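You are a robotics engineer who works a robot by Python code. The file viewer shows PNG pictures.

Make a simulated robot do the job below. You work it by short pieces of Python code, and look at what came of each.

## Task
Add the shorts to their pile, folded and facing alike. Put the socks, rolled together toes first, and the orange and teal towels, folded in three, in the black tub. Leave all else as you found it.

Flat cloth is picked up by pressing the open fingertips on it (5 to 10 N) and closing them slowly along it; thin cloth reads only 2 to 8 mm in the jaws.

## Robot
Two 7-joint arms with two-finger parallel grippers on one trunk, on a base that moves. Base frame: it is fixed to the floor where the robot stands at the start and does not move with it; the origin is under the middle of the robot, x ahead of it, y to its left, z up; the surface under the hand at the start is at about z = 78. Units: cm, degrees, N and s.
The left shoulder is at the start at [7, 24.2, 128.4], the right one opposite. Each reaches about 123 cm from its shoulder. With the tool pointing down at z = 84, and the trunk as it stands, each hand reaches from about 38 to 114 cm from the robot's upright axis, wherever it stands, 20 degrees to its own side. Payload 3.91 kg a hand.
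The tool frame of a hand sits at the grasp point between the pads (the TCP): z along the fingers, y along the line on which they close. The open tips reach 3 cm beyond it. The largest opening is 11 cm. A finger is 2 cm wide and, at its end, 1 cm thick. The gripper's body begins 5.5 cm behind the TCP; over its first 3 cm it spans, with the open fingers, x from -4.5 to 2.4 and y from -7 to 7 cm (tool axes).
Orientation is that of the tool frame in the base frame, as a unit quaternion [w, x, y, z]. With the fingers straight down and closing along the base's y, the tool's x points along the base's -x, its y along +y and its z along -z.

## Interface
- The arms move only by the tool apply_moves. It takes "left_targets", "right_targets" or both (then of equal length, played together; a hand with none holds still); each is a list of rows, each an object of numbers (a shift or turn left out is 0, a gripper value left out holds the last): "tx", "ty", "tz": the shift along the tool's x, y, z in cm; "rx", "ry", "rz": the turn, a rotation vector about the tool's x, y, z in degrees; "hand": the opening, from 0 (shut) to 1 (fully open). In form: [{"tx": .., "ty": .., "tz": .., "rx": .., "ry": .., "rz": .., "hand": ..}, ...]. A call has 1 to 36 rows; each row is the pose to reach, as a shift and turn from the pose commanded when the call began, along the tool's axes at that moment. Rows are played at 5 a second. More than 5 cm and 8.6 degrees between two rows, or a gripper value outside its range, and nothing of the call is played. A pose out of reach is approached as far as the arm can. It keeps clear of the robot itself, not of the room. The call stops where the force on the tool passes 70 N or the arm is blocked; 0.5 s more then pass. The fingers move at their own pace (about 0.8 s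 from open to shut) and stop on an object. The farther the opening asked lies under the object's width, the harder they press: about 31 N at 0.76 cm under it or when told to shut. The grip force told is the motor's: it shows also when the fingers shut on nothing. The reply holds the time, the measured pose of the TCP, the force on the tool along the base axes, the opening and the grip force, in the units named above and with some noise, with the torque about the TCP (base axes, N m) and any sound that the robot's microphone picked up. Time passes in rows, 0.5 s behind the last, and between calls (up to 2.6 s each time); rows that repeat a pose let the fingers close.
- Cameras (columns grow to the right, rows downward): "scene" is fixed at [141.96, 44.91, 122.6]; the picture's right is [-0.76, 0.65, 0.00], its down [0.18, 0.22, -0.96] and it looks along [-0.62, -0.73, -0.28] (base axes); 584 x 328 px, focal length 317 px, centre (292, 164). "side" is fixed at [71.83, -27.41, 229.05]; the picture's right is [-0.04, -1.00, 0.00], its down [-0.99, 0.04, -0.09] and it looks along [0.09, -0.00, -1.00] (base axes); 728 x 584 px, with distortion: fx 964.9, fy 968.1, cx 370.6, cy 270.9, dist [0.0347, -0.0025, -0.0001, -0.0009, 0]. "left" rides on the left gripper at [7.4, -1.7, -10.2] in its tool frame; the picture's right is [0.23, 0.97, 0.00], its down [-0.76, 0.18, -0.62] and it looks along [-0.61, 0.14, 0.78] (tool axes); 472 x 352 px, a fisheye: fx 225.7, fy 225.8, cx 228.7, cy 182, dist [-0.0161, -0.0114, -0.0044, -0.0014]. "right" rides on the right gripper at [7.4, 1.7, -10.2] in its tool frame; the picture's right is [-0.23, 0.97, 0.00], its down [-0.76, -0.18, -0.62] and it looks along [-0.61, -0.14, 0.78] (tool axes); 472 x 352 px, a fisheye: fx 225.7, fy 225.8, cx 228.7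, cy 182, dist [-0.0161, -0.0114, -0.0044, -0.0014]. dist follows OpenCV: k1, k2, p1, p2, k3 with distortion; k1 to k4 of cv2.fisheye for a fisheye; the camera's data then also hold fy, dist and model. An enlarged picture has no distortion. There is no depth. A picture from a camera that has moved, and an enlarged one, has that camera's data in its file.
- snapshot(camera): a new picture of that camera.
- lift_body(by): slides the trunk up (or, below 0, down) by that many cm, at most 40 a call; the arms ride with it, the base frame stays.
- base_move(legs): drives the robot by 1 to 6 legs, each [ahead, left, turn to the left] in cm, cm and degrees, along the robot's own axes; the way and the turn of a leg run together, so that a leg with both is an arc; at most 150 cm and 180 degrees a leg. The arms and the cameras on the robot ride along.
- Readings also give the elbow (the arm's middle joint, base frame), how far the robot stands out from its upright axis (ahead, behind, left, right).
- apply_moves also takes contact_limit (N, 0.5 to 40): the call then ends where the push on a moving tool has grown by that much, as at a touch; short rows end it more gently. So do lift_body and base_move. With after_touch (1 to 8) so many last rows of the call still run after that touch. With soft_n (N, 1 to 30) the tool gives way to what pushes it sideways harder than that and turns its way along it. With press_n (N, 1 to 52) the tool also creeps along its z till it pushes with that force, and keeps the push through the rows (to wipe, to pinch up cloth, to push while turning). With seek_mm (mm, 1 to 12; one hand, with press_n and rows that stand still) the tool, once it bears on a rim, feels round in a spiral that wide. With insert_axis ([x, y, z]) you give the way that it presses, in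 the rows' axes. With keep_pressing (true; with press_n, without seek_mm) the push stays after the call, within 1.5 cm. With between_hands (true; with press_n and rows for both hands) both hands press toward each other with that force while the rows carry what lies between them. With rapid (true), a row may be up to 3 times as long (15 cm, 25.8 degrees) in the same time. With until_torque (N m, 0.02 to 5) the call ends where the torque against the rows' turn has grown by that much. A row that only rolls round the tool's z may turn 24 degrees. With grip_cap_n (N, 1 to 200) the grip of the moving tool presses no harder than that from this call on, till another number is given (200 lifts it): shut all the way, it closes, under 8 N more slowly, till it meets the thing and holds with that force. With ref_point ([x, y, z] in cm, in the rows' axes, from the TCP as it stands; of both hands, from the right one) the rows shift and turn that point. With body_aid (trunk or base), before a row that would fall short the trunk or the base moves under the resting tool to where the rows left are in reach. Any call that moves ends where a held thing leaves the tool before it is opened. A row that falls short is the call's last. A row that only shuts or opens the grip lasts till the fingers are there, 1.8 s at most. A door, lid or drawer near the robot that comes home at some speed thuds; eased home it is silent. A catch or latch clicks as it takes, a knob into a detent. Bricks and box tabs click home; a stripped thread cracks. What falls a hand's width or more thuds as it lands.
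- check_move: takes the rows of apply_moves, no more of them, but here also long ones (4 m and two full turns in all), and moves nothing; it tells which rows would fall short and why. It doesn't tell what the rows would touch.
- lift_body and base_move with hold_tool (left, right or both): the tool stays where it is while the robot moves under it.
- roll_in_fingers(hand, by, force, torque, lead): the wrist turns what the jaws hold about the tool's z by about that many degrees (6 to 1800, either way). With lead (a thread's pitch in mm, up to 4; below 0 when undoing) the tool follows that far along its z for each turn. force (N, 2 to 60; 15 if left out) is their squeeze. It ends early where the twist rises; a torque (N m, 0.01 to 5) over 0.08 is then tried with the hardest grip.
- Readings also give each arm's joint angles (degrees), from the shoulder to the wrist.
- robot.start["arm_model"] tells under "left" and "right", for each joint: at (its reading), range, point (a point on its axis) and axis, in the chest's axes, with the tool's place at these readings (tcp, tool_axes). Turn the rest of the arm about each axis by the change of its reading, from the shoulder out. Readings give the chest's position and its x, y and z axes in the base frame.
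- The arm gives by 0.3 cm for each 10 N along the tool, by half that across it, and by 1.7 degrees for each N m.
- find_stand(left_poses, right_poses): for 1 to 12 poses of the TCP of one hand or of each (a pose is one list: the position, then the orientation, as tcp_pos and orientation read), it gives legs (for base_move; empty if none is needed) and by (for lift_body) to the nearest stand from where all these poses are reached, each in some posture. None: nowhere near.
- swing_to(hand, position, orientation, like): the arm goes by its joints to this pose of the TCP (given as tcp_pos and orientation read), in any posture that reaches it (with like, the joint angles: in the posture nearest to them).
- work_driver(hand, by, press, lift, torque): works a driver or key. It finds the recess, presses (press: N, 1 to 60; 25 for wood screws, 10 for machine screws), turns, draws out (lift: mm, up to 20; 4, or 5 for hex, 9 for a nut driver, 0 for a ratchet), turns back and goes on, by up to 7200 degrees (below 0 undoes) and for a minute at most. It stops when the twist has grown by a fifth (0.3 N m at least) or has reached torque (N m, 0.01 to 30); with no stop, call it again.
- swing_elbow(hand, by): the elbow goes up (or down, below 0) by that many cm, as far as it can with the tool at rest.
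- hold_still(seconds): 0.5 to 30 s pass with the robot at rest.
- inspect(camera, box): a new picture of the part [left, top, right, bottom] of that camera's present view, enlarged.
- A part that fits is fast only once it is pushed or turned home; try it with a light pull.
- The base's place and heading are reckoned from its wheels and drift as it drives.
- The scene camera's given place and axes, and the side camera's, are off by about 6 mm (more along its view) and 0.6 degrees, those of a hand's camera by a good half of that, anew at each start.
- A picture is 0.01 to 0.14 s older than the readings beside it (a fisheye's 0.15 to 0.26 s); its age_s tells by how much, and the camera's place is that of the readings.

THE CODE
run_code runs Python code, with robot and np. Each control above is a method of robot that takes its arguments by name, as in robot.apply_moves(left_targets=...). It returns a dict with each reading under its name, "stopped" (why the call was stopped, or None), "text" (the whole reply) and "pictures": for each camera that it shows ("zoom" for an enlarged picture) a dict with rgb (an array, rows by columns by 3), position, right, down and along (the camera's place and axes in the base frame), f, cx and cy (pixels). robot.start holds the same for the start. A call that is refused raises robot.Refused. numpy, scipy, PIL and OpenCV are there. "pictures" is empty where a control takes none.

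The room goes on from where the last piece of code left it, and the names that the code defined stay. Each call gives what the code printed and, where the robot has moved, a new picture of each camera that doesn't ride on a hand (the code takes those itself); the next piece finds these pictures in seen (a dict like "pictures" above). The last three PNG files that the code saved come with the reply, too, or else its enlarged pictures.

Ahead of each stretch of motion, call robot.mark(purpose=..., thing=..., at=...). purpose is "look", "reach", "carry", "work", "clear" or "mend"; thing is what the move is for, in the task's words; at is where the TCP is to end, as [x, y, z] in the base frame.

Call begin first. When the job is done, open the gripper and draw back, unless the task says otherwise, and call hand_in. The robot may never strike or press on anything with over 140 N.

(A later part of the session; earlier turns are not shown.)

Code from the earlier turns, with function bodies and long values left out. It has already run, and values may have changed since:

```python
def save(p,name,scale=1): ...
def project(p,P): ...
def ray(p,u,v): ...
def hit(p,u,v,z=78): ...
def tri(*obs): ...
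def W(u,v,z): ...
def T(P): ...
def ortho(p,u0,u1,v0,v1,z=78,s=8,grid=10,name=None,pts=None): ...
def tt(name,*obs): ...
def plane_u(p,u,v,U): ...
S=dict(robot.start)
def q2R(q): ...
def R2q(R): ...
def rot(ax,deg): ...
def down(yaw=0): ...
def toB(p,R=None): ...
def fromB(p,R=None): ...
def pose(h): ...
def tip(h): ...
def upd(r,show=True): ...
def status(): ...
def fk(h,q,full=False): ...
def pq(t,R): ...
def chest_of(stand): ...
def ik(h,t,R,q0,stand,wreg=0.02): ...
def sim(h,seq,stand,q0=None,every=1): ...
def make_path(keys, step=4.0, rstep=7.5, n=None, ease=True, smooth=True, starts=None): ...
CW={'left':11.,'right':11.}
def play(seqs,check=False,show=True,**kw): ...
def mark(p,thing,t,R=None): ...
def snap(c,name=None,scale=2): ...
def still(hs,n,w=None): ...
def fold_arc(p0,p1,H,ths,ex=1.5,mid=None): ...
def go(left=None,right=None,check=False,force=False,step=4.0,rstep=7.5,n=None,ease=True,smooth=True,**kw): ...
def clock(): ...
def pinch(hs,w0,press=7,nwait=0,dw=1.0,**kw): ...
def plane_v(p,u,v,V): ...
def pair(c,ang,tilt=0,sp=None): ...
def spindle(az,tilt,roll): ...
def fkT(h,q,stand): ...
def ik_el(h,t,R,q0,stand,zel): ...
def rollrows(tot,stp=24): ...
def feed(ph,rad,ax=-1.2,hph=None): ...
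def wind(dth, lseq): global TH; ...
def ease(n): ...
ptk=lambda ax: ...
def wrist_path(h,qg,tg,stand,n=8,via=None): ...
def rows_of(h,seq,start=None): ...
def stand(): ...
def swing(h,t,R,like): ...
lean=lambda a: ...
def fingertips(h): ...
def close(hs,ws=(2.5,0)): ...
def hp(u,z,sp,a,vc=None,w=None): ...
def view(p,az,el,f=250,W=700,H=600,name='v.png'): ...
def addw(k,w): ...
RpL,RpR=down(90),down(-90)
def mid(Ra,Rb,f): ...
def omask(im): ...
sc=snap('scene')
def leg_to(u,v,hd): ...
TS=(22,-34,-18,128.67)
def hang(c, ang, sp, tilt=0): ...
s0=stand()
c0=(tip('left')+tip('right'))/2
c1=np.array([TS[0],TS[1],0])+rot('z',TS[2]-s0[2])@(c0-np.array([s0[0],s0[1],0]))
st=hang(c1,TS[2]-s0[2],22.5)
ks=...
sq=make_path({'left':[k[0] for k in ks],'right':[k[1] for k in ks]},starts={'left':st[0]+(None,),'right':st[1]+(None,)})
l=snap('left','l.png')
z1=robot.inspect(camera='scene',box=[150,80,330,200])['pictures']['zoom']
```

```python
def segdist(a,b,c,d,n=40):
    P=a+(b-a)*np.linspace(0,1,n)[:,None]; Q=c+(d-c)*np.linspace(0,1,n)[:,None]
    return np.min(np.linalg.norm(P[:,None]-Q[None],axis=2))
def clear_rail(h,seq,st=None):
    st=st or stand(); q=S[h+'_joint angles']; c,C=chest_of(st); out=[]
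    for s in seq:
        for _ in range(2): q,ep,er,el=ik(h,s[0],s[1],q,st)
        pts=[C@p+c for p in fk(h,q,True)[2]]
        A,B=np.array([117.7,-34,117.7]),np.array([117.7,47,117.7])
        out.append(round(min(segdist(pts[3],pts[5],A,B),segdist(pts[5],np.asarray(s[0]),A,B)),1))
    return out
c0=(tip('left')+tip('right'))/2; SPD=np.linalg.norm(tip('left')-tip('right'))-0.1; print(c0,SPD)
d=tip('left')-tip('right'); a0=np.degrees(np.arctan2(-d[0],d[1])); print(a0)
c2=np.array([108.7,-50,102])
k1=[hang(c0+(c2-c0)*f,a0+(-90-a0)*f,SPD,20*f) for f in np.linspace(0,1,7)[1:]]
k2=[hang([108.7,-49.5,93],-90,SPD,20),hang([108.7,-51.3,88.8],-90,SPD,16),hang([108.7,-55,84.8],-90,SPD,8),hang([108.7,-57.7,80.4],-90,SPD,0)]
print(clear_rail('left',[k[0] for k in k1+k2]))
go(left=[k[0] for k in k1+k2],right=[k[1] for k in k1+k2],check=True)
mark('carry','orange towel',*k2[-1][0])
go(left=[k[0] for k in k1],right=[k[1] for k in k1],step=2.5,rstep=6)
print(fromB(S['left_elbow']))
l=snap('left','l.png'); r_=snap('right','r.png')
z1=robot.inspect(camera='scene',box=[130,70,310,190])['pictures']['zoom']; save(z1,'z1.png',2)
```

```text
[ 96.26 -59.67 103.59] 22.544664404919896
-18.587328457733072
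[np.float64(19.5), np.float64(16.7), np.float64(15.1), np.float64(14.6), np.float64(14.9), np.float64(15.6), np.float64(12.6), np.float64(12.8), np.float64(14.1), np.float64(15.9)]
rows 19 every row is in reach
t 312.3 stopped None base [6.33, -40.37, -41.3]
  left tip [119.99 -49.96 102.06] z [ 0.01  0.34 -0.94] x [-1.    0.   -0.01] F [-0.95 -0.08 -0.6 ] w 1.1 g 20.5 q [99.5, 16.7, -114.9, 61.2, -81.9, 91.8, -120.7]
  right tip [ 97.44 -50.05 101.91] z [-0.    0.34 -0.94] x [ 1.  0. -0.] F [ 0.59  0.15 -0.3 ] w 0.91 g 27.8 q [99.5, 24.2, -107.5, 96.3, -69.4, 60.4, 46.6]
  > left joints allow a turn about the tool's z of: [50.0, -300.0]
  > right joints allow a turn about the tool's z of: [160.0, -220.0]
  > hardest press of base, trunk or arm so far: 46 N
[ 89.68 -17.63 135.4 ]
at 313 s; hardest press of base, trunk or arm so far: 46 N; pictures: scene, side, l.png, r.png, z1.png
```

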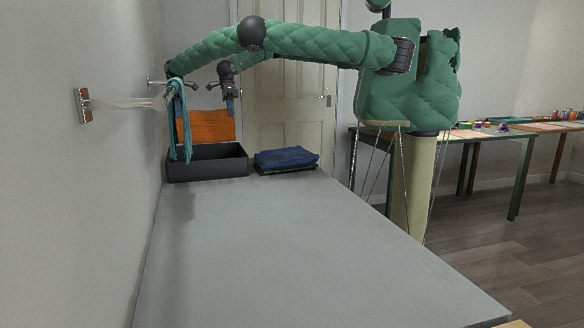

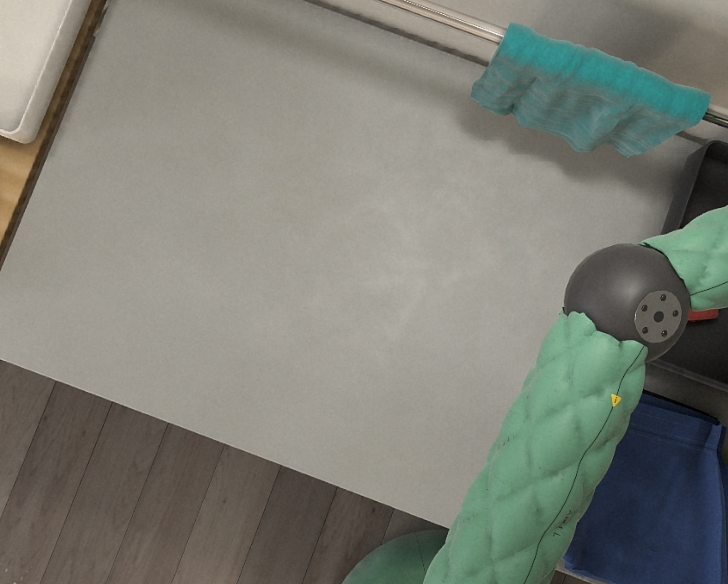

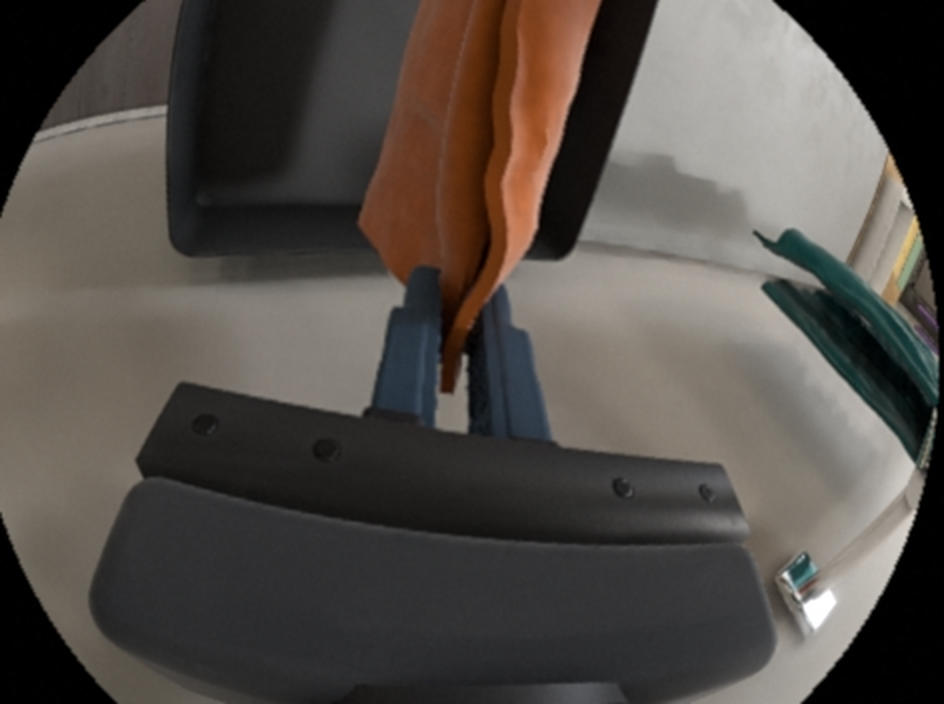

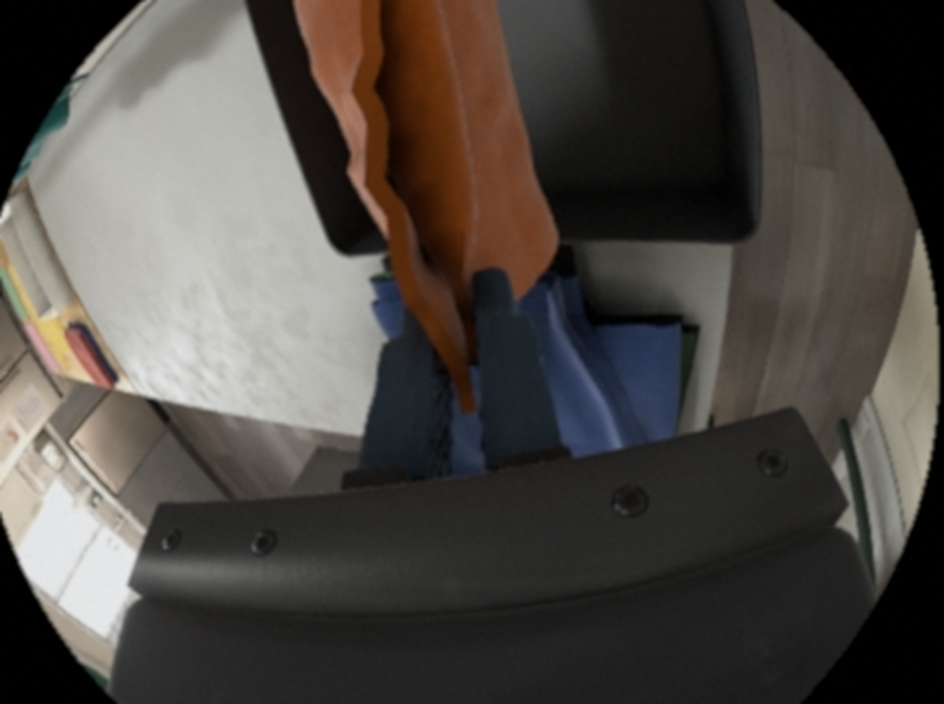

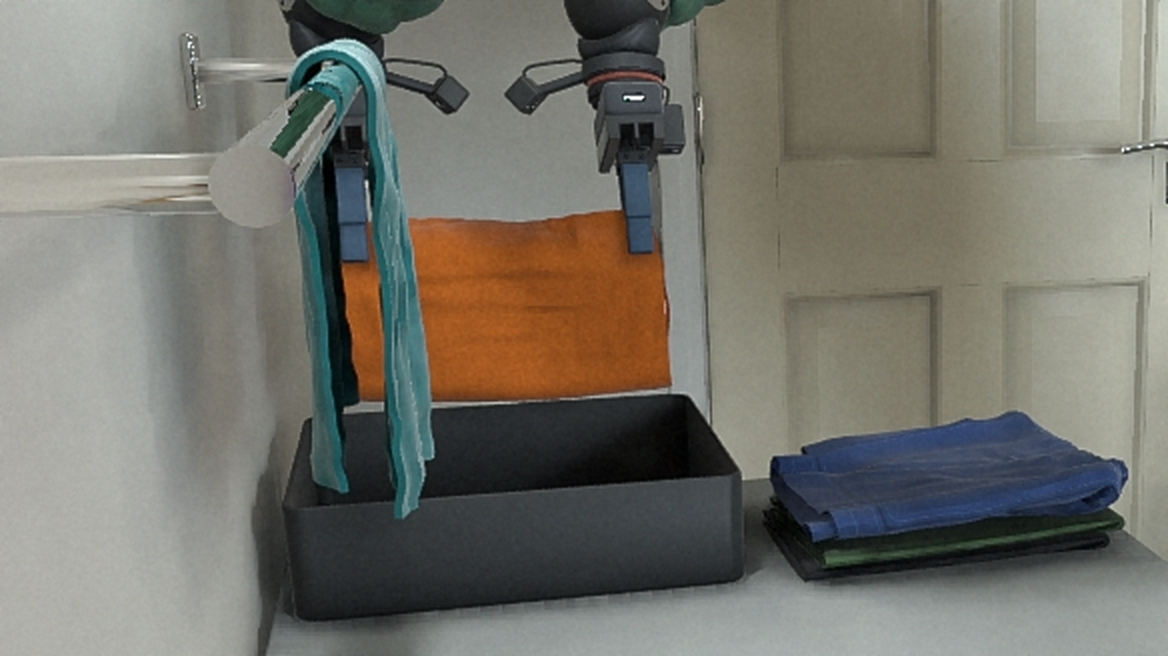

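```python
for nm,p,x,y,z in (('far right',l,176,252,87.6),('far left',l,572,260,87.6),('right wall',l,167,150,87.6),('far wall',l,300,256,87.6),('pk',l,359,222,92),('near left',r_,338,252,87.6),('near right',r_,754,238,87.6),('right wall',r_,761,150,87.6),('near wall',r_,650,241,87.6),('pk',r_,557,240,92)):
    print(nm,T(hit(p,x/2,y/2,z)))
print(T(plane_v(z1,670/2,386/2,-49)),T(plane_v(z1,400/2,400/2,-49)),T(plane_v(z1,640/2,253/2,-49)))
```

```text
far right [125.55 -62.48  87.6 ]
far left [125.43 -33.4   87.6 ]
right wall [118.88 -62.83  87.6 ]
far wall [126.13 -54.24  87.6 ]
pk [121.8  -51.54  92.  ]
near left [ 92.96 -33.65  87.6 ]
near right [ 93.11 -63.56  87.6 ]
right wall [ 98.75 -63.8   87.6 ]
near wall [ 92.6  -56.74  87.6 ]
pk [ 94.72 -51.69  92.  ]
[107.31  -6.96  91.3 ] [127.44   1.76  91.49] [109.06  -6.2  102.71]
at 313 s; hardest press of base, trunk or arm so far: 46 N; pictures: none, as the robot has not moved
```

```python
k2=[hang([109.0,-48.2,93],-90,SPD,21),hang([109.0,-49.8,88.6],-90,SPD,18),hang([109.0,-54.5,84.8],-90,SPD,9),hang([109.0,-58.0,80.5],-90,SPD,0)]
print(clear_rail('left',[k[0] for k in k2]))
go(left=[k[0] for k in k2],right=[k[1] for k in k2],step=1.8)
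print(fromB(S['left_elbow']))
l=snap('left','l.png'); r_=snap('right','r.png')
z1=robot.inspect(camera='scene',box=[140,100,280,190])['pictures']['zoom']; save(z1,'z1.png',2)
```

```text
[np.float64(11.9), np.float64(12.3), np.float64(14.0), np.float64(15.9)]
t 316.9 stopped None base [6.33, -40.37, -41.3]
  left tip [120.19 -58.03  80.5 ] z [-0.01  0.   -1.  ] x [-1.    0.    0.01] F [-0.39  0.16  0.5 ] w 1.1 g 20.3 q [83.2, 13.0, -109.4, 50.4, -81.7, 69.4, -125.0]
  right tip [ 97.7  -57.89  80.58] z [ 0.    0.01 -1.  ] x [ 1. -0.  0.] F [1.13 0.16 0.9 ] w 0.8 g 24.0 q [93.6, 18.0, -122.8, 89.4, -86.3, 57.8, 51.9]
  > left joints allow a turn about the tool's z of: [40.0, -300.0]
  > right joints allow a turn about the tool's z of: [130.0, -220.0]
  > hardest press of base, trunk or arm so far: 46 N
[ 89.17 -21.23 120.6 ]
at 317 s; hardest press of base, trunk or arm so far: 46 N; pictures: scene, side, l.png, r.png, z1.png
```

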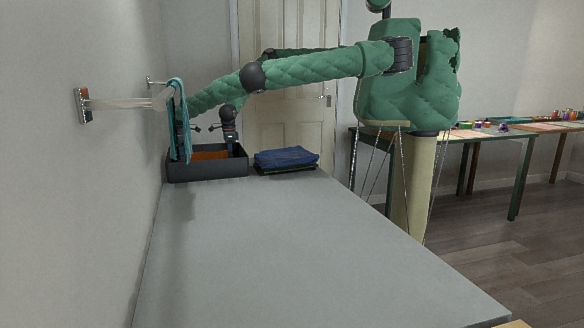

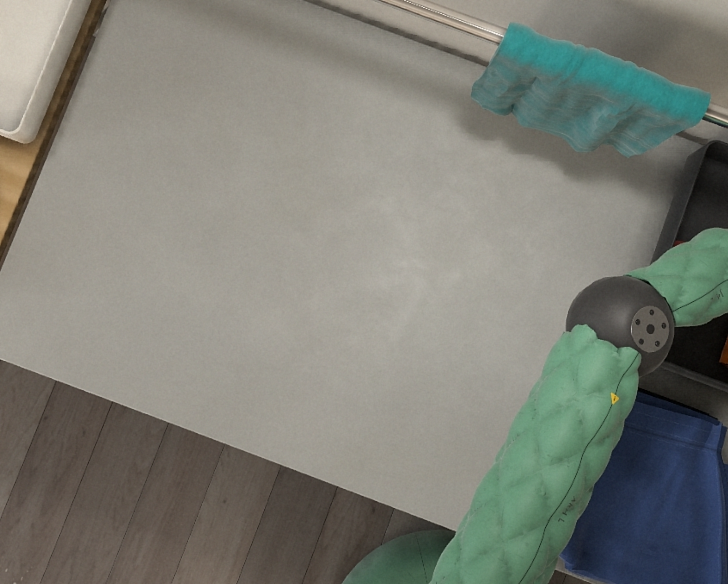

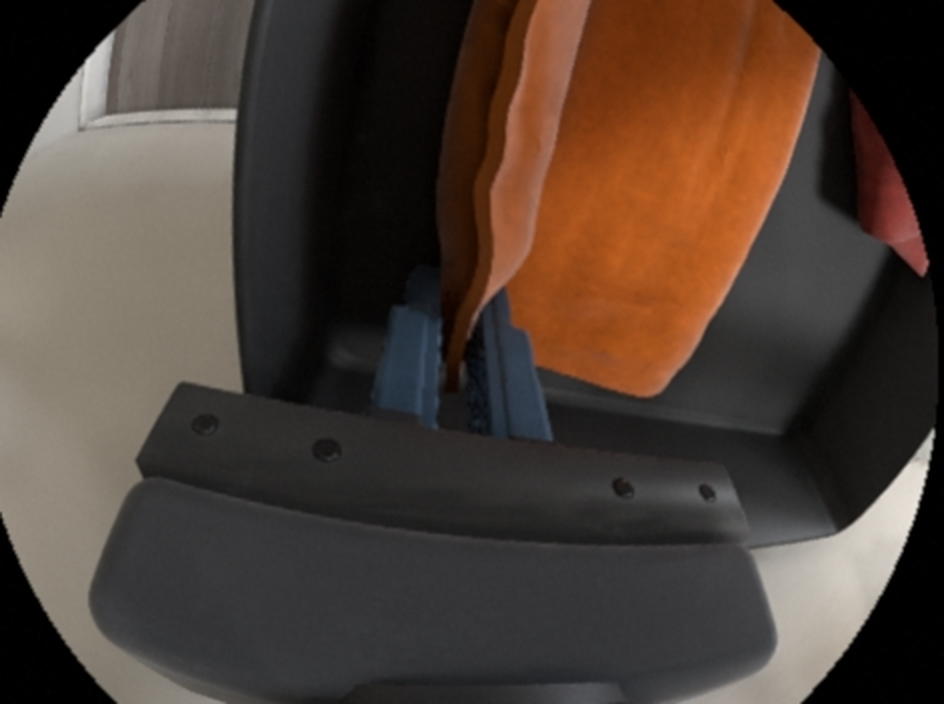

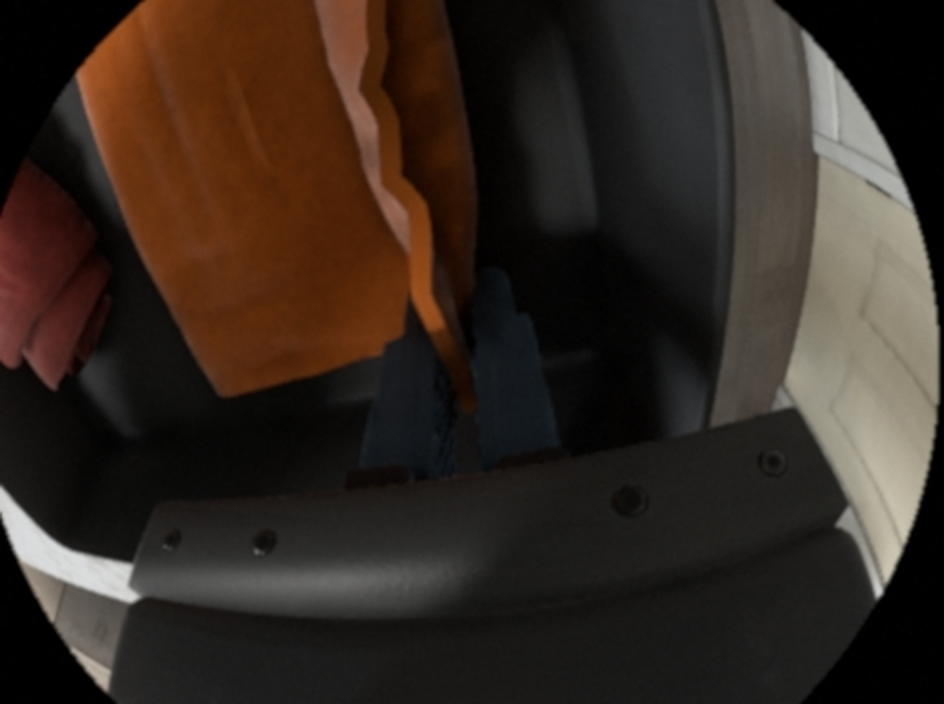

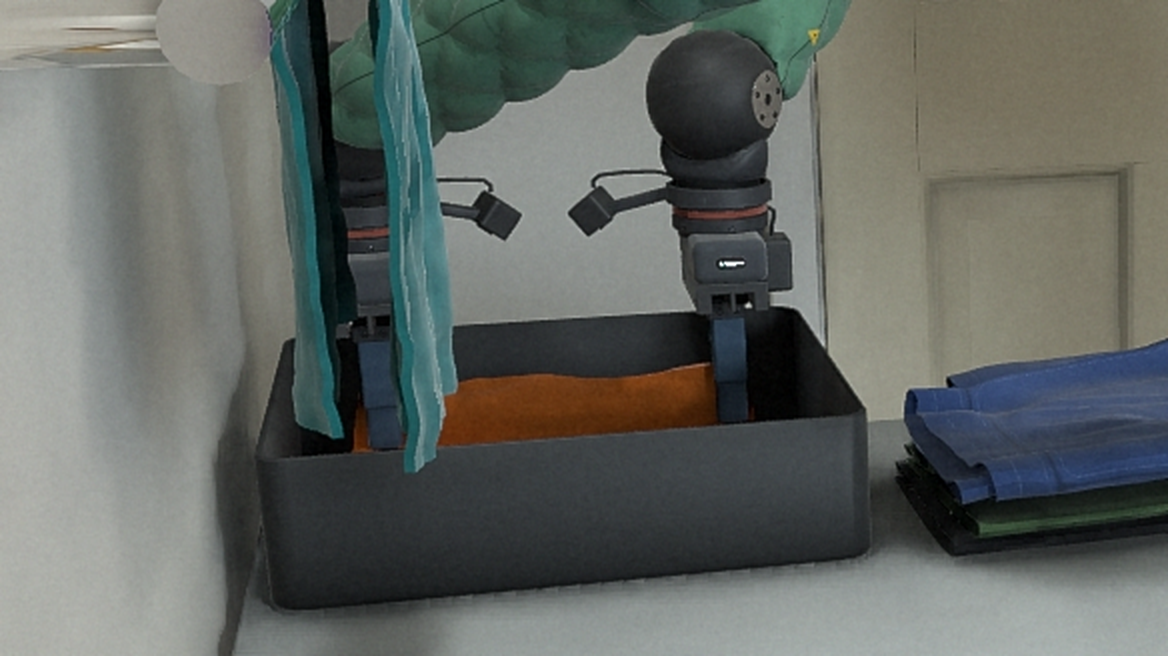

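```python
k3=[addw(hang([109.0,-58.2,80.6],-90,SPD,0),2.6),addw(hang([109.0,-59.0,82.0],-90,SPD,0),2.6),addw(hang([109.0,-59.0,85.5],-90,SPD,0),2.6),addw(hang([108.5,-58,91],-90,SPD,0),2.6)]
mark('clear','orange towel',*k3[-1][0][:2])
upd(robot.apply_moves(**still(('left','right'),1,[2.6])),False); CW['left']=CW['right']=2.6
go(left=[k[0] for k in k3[1:]],right=[k[1] for k in k3[1:]],step=2.0)
l=snap('left','l.png'); r_=snap('right','r.png')
z1=robot.inspect(camera='scene',box=[140,100,280,190])['pictures']['zoom']; save(z1,'z1.png',2)
```

```text
t 320.2 stopped None base [6.33, -40.37, -41.3]
  left tip [119.82 -58.08  90.99] z [ 0.    0.01 -1.  ] x [-1.   -0.01 -0.  ] F [ 0.32  0.03 -0.6 ] w 2.58 g 0.2 q [90.4, 15.9, -109.3, 57.8, -79.8, 73.7, -121.1]
  right tip [ 97.16 -58.1   91.02] z [-0.    0.01 -1.  ] x [ 1. -0. -0.] F [-0.18 -0.08  0.  ] w 2.58 g 0.0 q [100.5, 20.9, -119.8, 94.7, -81.8, 63.0, 51.8]
  > left joints allow a turn about the tool's z of: [40.0, -300.0]
  > right joints allow a turn about the tool's z of: [130.0, -220.0]
  > hardest press of base, trunk or arm so far: 46 N
at 321 s; hardest press of base, trunk or arm so far: 46 N; pictures: scene, side, l.png, r.png, z1.png
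```

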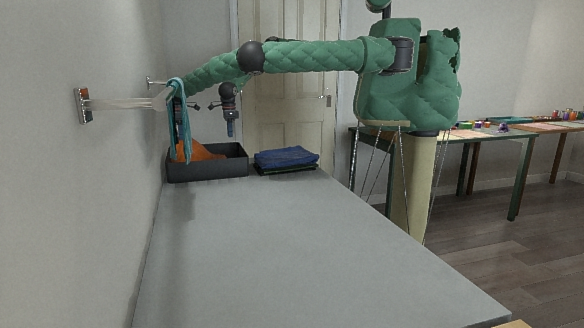

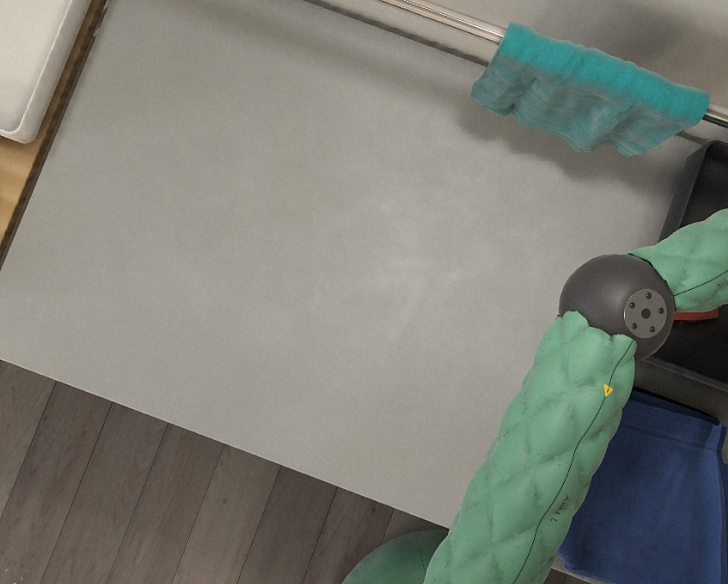

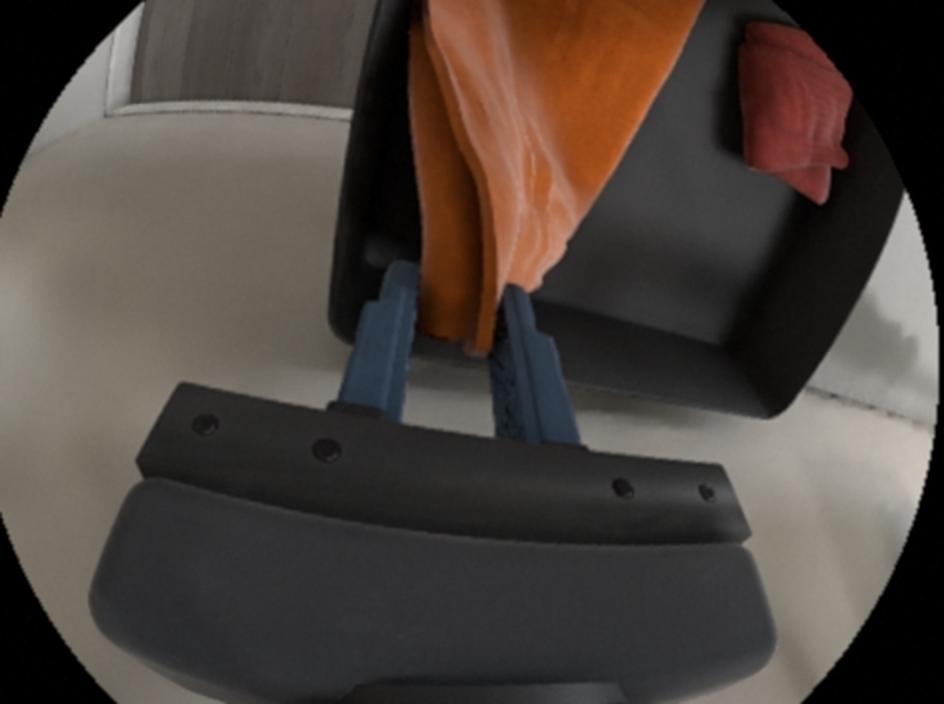

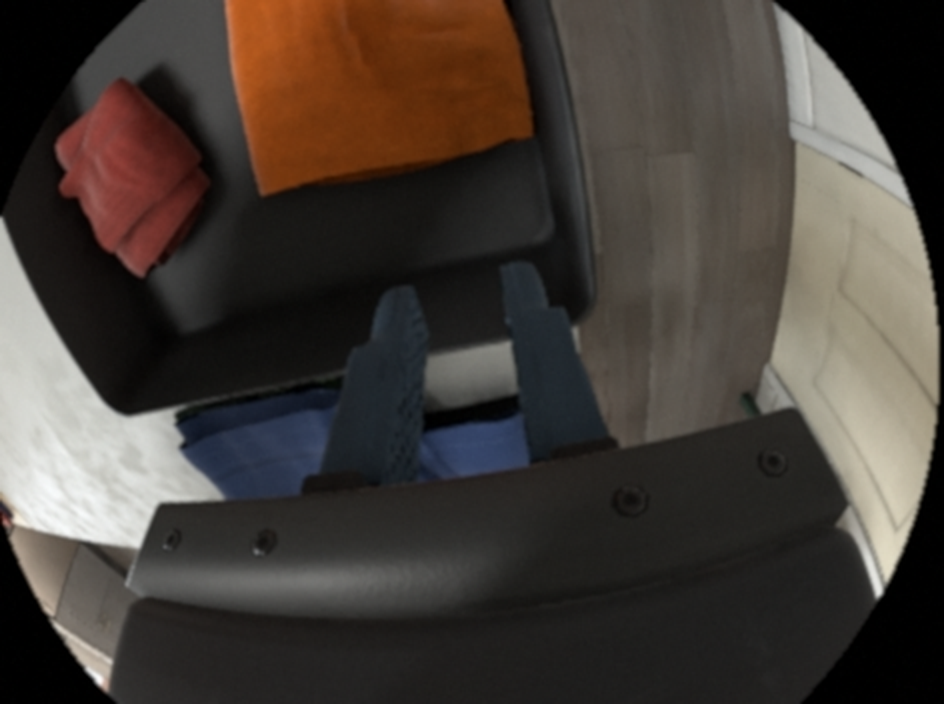

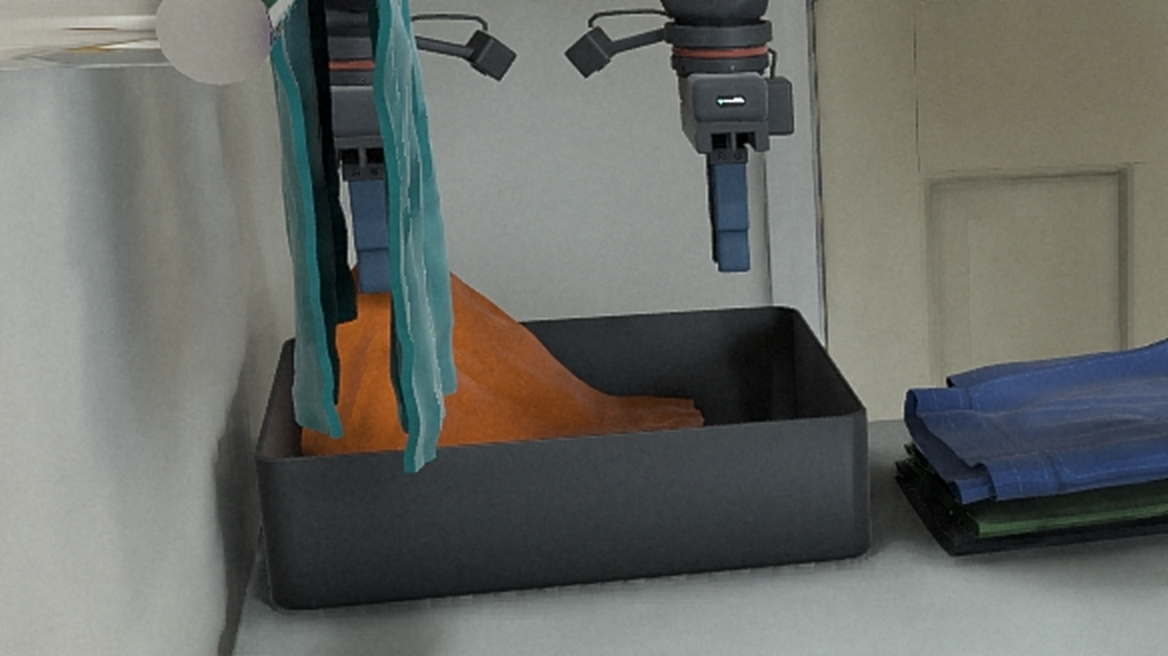

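```python
for nm,p,x,y,z in (('near fold corner',r_,262,195,79.5),('near hem corner',r_,533,137,79.8),('near mid',r_,400,172,79.8),('fold side',r_,228,10,80),('hem side',r_,505,5,80),('floor near right',r_,553,240,78.4),('floor near left',r_,182,335,78.4),('far fold corner',l,540,288,81),('floor far left',l,722,347,78.4)):
    print(nm,T(hit(p,x/2,y/2,z)))
ortho(r_,88,128,-68,-28,z=79.6,s=16,grid=5,name='o.png')
ortho(l,88,128,-68,-28,z=79.6,s=16,grid=5,name='o2.png')
```

```text
near fold corner [100.44 -46.92  79.5 ]
near hem corner [ 99.61 -62.8   79.8 ]
near mid [ 99.26 -55.37  79.8 ]
fold side [112.21 -48.98  80.  ]
hem side [107.17 -62.89  80.  ]
floor near right [ 92.66 -63.1   78.4 ]
floor near left [ 92.39 -34.17  78.4 ]
far fold corner [123.74 -52.1   81.  ]
floor far left [125.82 -34.55  78.4 ]
at 321 s; hardest press of base, trunk or arm so far: 46 N; pictures: o.png, o2.png
```

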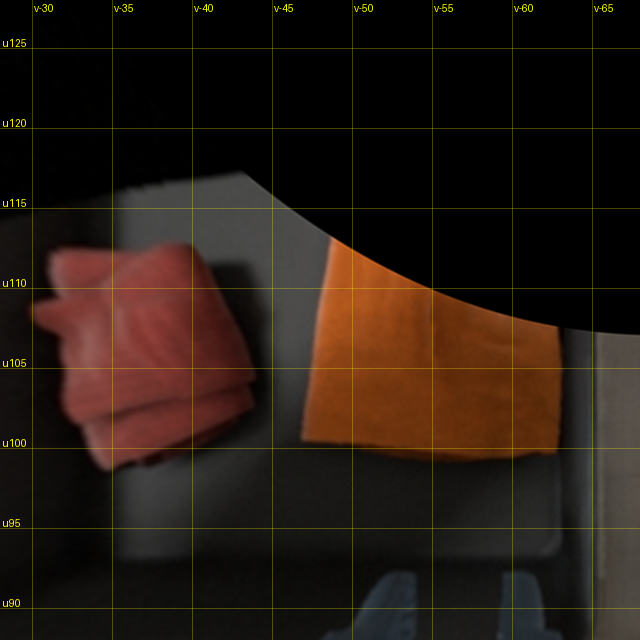

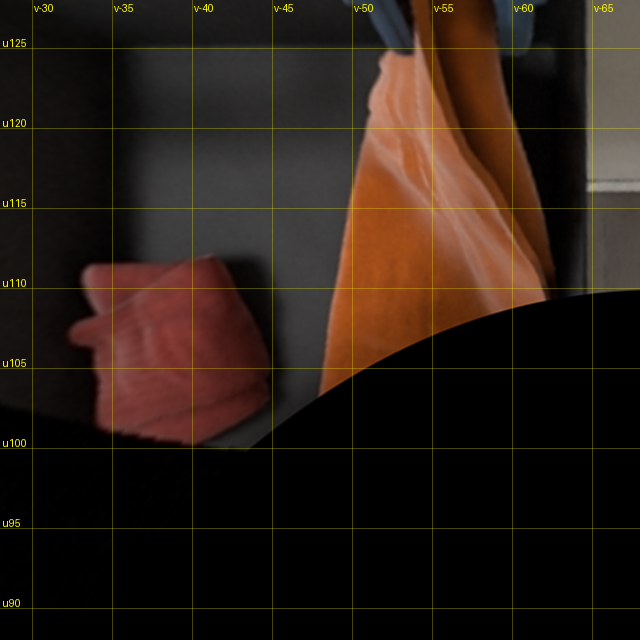

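```python
def Lh(u,v,z,t): return (np.array([u,v,z],float),rot('z',-90)@rot('v',t)@RpL)
def Rh(u,v,z,t=0,w=None): return (np.array([u,v,z],float),rot('z',-90)@rot('v',t)@RpR,w)
KL=[Lh(120.3,-54,91.3,10),Lh(120.6,-51.5,90,16),Lh(121,-54.5,85,9),Lh(121,-57.8,80.6,0)]
KR=[Rh(98,-56.5,88.5,0,4),Rh(99.5,-55,86,0,5.5),Rh(101,-54.3,83,0,6),Rh(101.4,-54.2,80.5,0,6)]
print(clear_rail('left',KL))
go(left=KL,right=KR,check=True,step=1.8)
mark('mend','orange towel',*KL[-1])
go(left=KL,right=KR,step=1.8)
l=snap('left','l.png'); r_=snap('right','r.png')
z1=robot.inspect(camera='scene',box=[140,100,280,190])['pictures']['zoom']; save(z1,'z1.png',2)
```

```text
[np.float64(12.8), np.float64(12.7), np.float64(13.8), np.float64(15.7)]
rows 12 every row is in reach
t 323.4 stopped None base [6.33, -40.37, -41.3]
  left tip [120.95 -57.67  80.65] z [-0.01  0.   -1.  ] x [-1.    0.    0.01] F [0.01 0.22 1.  ] w 2.62 g 0.7 q [83.0, 12.7, -109.2, 48.9, -81.4, 69.6, -126.5]
  right tip [101.48 -54.14  80.56] z [ 0. -0. -1.] x [1.   0.01 0.  ] F [ 0.14  0.17 -0.3 ] w 5.81 g 0.1 q [92.2, 12.9, -121.4, 82.9, -84.5, 59.3, 50.0]
  > left joints allow a turn about the tool's z of: [40.0, -310.0]
  > right joints allow a turn about the tool's z of: [130.0, -220.0]
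  > hardest press of base, trunk or arm so far: 46 N
at 323 s; hardest press of base, trunk or arm so far: 46 N; pictures: scene, side, l.png, r.png, z1.png
```

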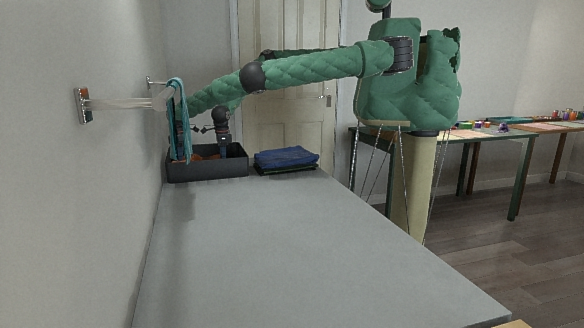

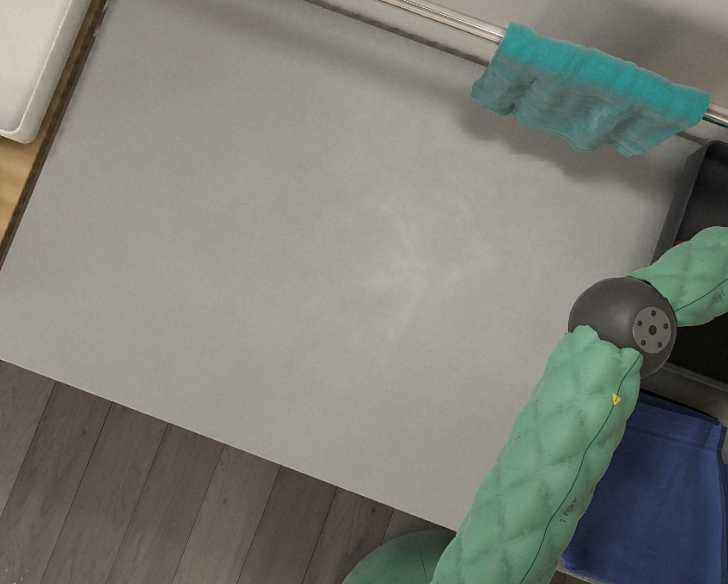

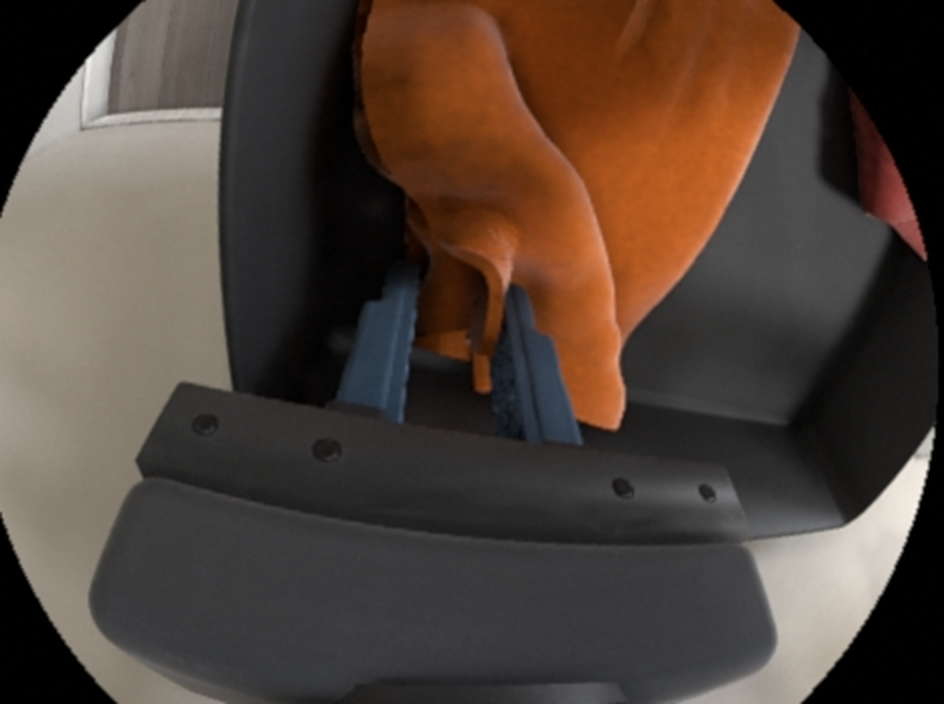

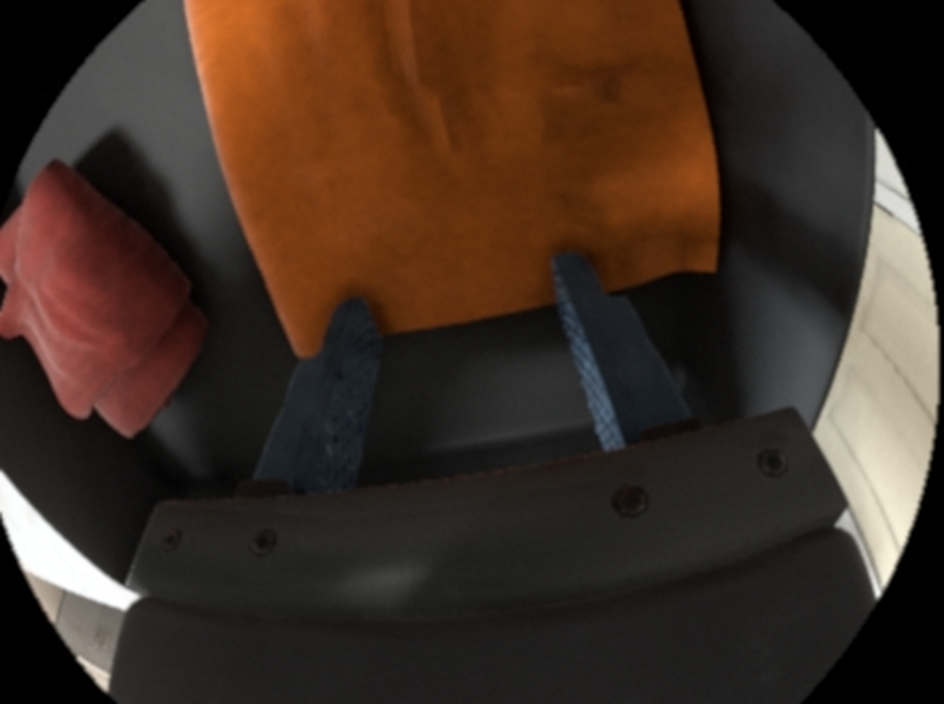

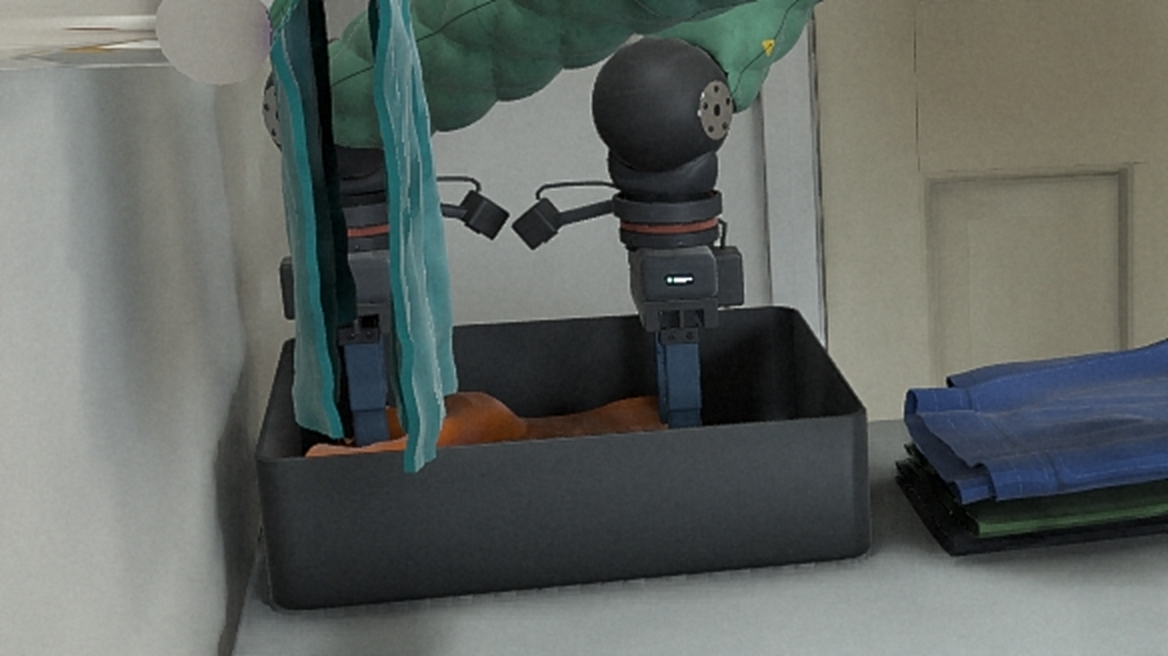

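```python
p0=tip('right'); R_=pose('right')[1]
seq=[(p0,R_,None)]*5+[(p0+np.array([-4.3,1.0,0])*f,R_,None) for f in np.linspace(0,1,8)[1:]]
mark('mend','orange towel',seq[-1][0],R_)
upd(robot.apply_moves(right_targets=rows_of('right',seq),press_n=3.5))
l=snap('left','l.png'); r_=snap('right','r.png')
z1=robot.inspect(camera='scene',box=[140,100,280,190])['pictures']['zoom']; save(z1,'z1.png',2)
```

```text
t 326.3 stopped None base [6.33, -40.37, -41.3]
  left tip [120.92 -57.7   80.65] z [-0.01  0.   -1.  ] x [-1.    0.    0.01] F [-0.33 -0.25  0.9 ] w 2.58 g 0.5 q [83.0, 12.6, -109.2, 48.8, -81.4, 69.7, -126.5]
  right tip [ 97.11 -53.18  79.62] z [ 0.01 -0.   -1.  ] x [1.   0.01 0.01] F [0.38 0.38 0.7 ] w 5.81 g 0.0 q [92.7, 14.4, -122.7, 89.5, -87.9, 57.8, 55.9]
  > right joints allow a turn about the tool's z of: [120.0, -220.0]
  > hardest press of base, trunk or arm so far: 46 N
at 326 s; hardest press of base, trunk or arm so far: 46 N; pictures: scene, side, l.png, r.png, z1.png
```

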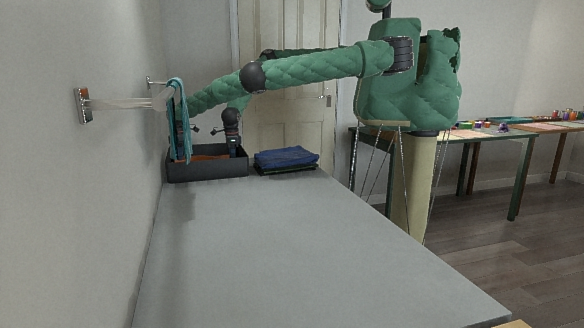

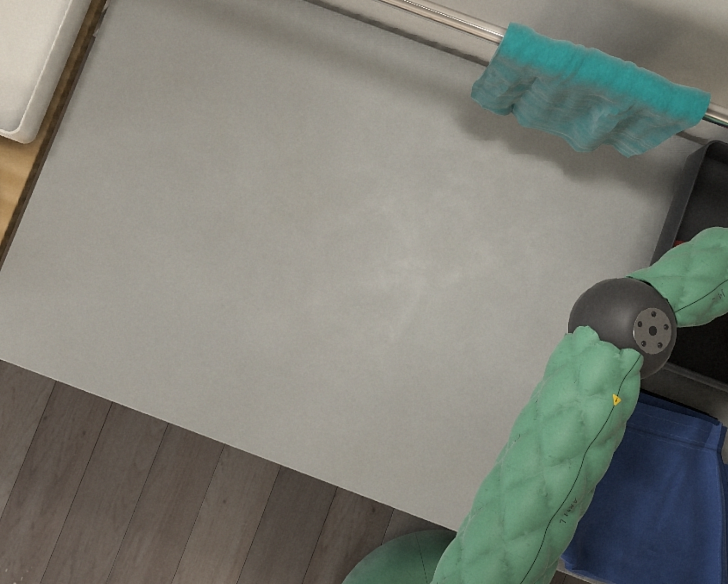

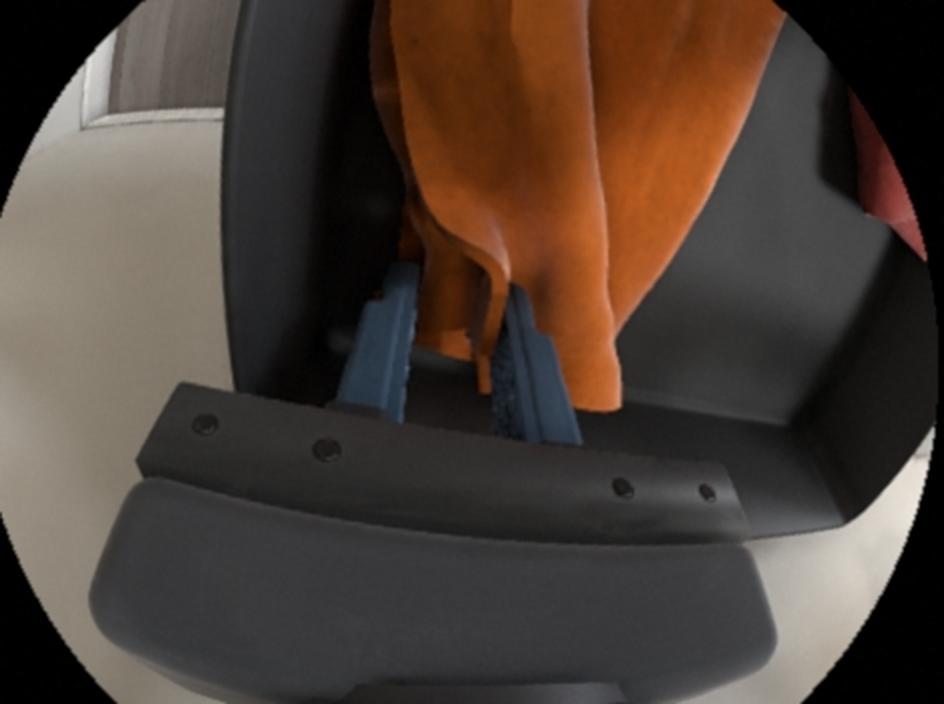

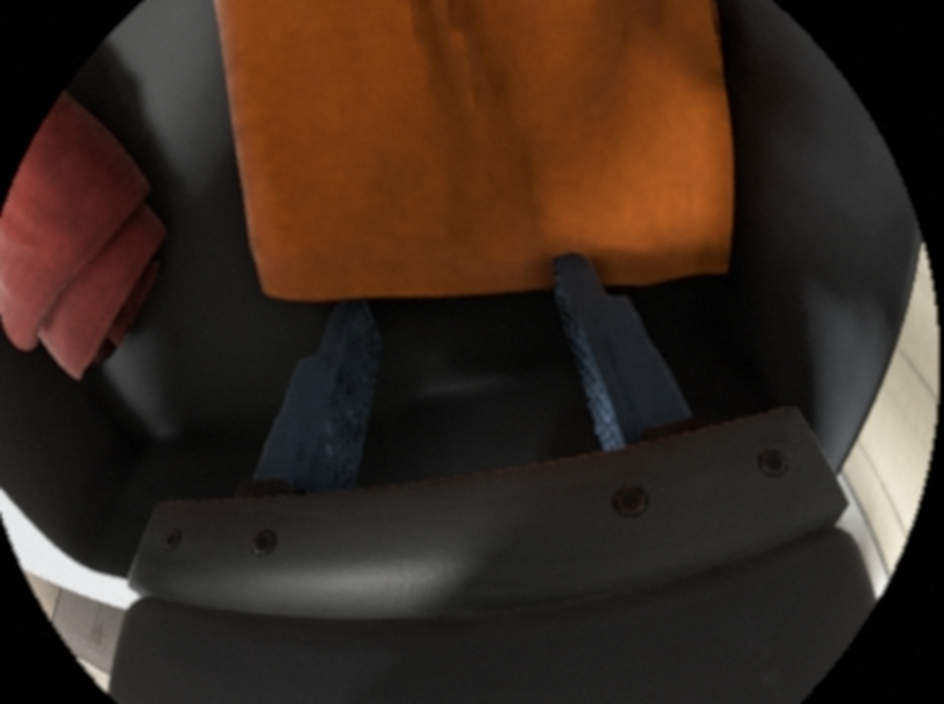

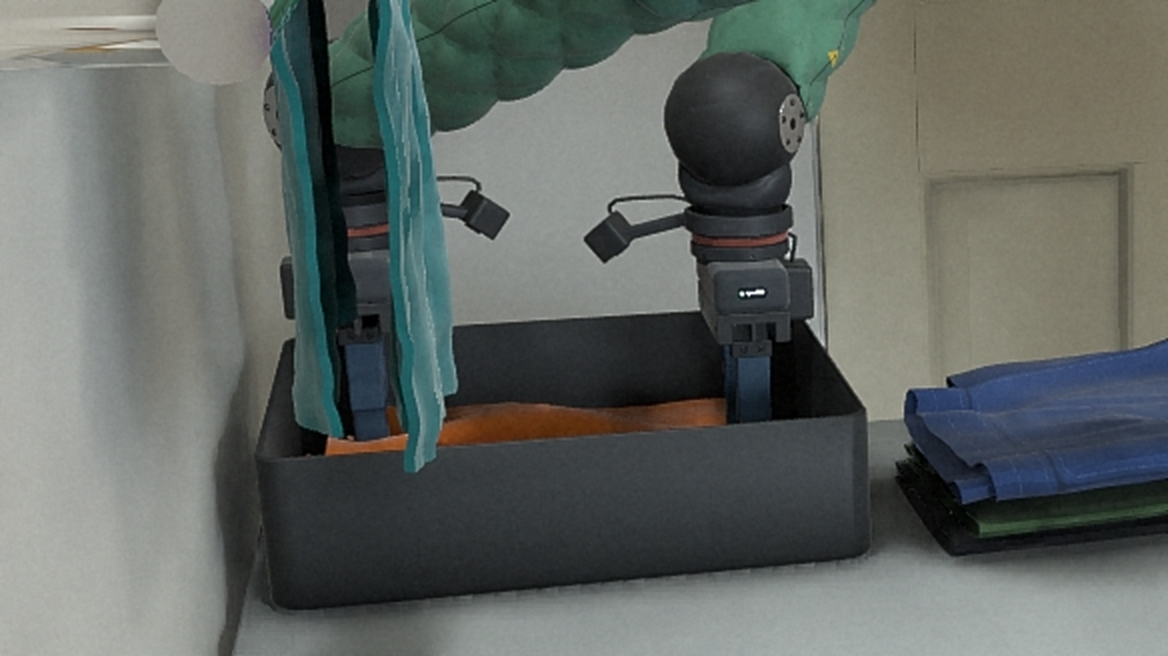

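```python
def bright(a,g=0.6): return (255*(np.asarray(a)/255.)**g).astype(np.uint8)
z=robot.inspect(camera='left',box=[150,60,380,240])['pictures']['zoom']; save(bright(z['rgb']),'z1.png',2.4)
save(bright(ortho(l,100,128,-66,-38,z=79.8,s=28)),'o2.png')
for nm,p,x,y,zz in (('ridge end',l,620,408,81),('cross',l,617,335,79.5),('side',l,715,195,79.5),('side',l,783,15,79.5),('bit',l,375,296,79),('hem',l,400,250,79.5),('hem',l,372,60,79.5),('near fold',r_,265,293,79.8),('near hem',r_,727,272,80)):
    print(nm,T(hit(p,x/2,y/2,zz)))
```

```text
ridge end [124.31 -50.01  81.  ]
cross [121.81 -50.9   79.5 ]
side [115.05 -49.48  79.5 ]
side [106.59 -48.98  79.5 ]
bit [122.54 -60.56  79.  ]
hem [120.23 -59.9   79.5 ]
hem [113.91 -61.93  79.5 ]
near fold [ 98.97 -46.8   79.8 ]
near hem [ 96.44 -62.97  80.  ]
at 326 s; hardest press of base, trunk or arm so far: 46 N; pictures: z1.png, o2.png
```

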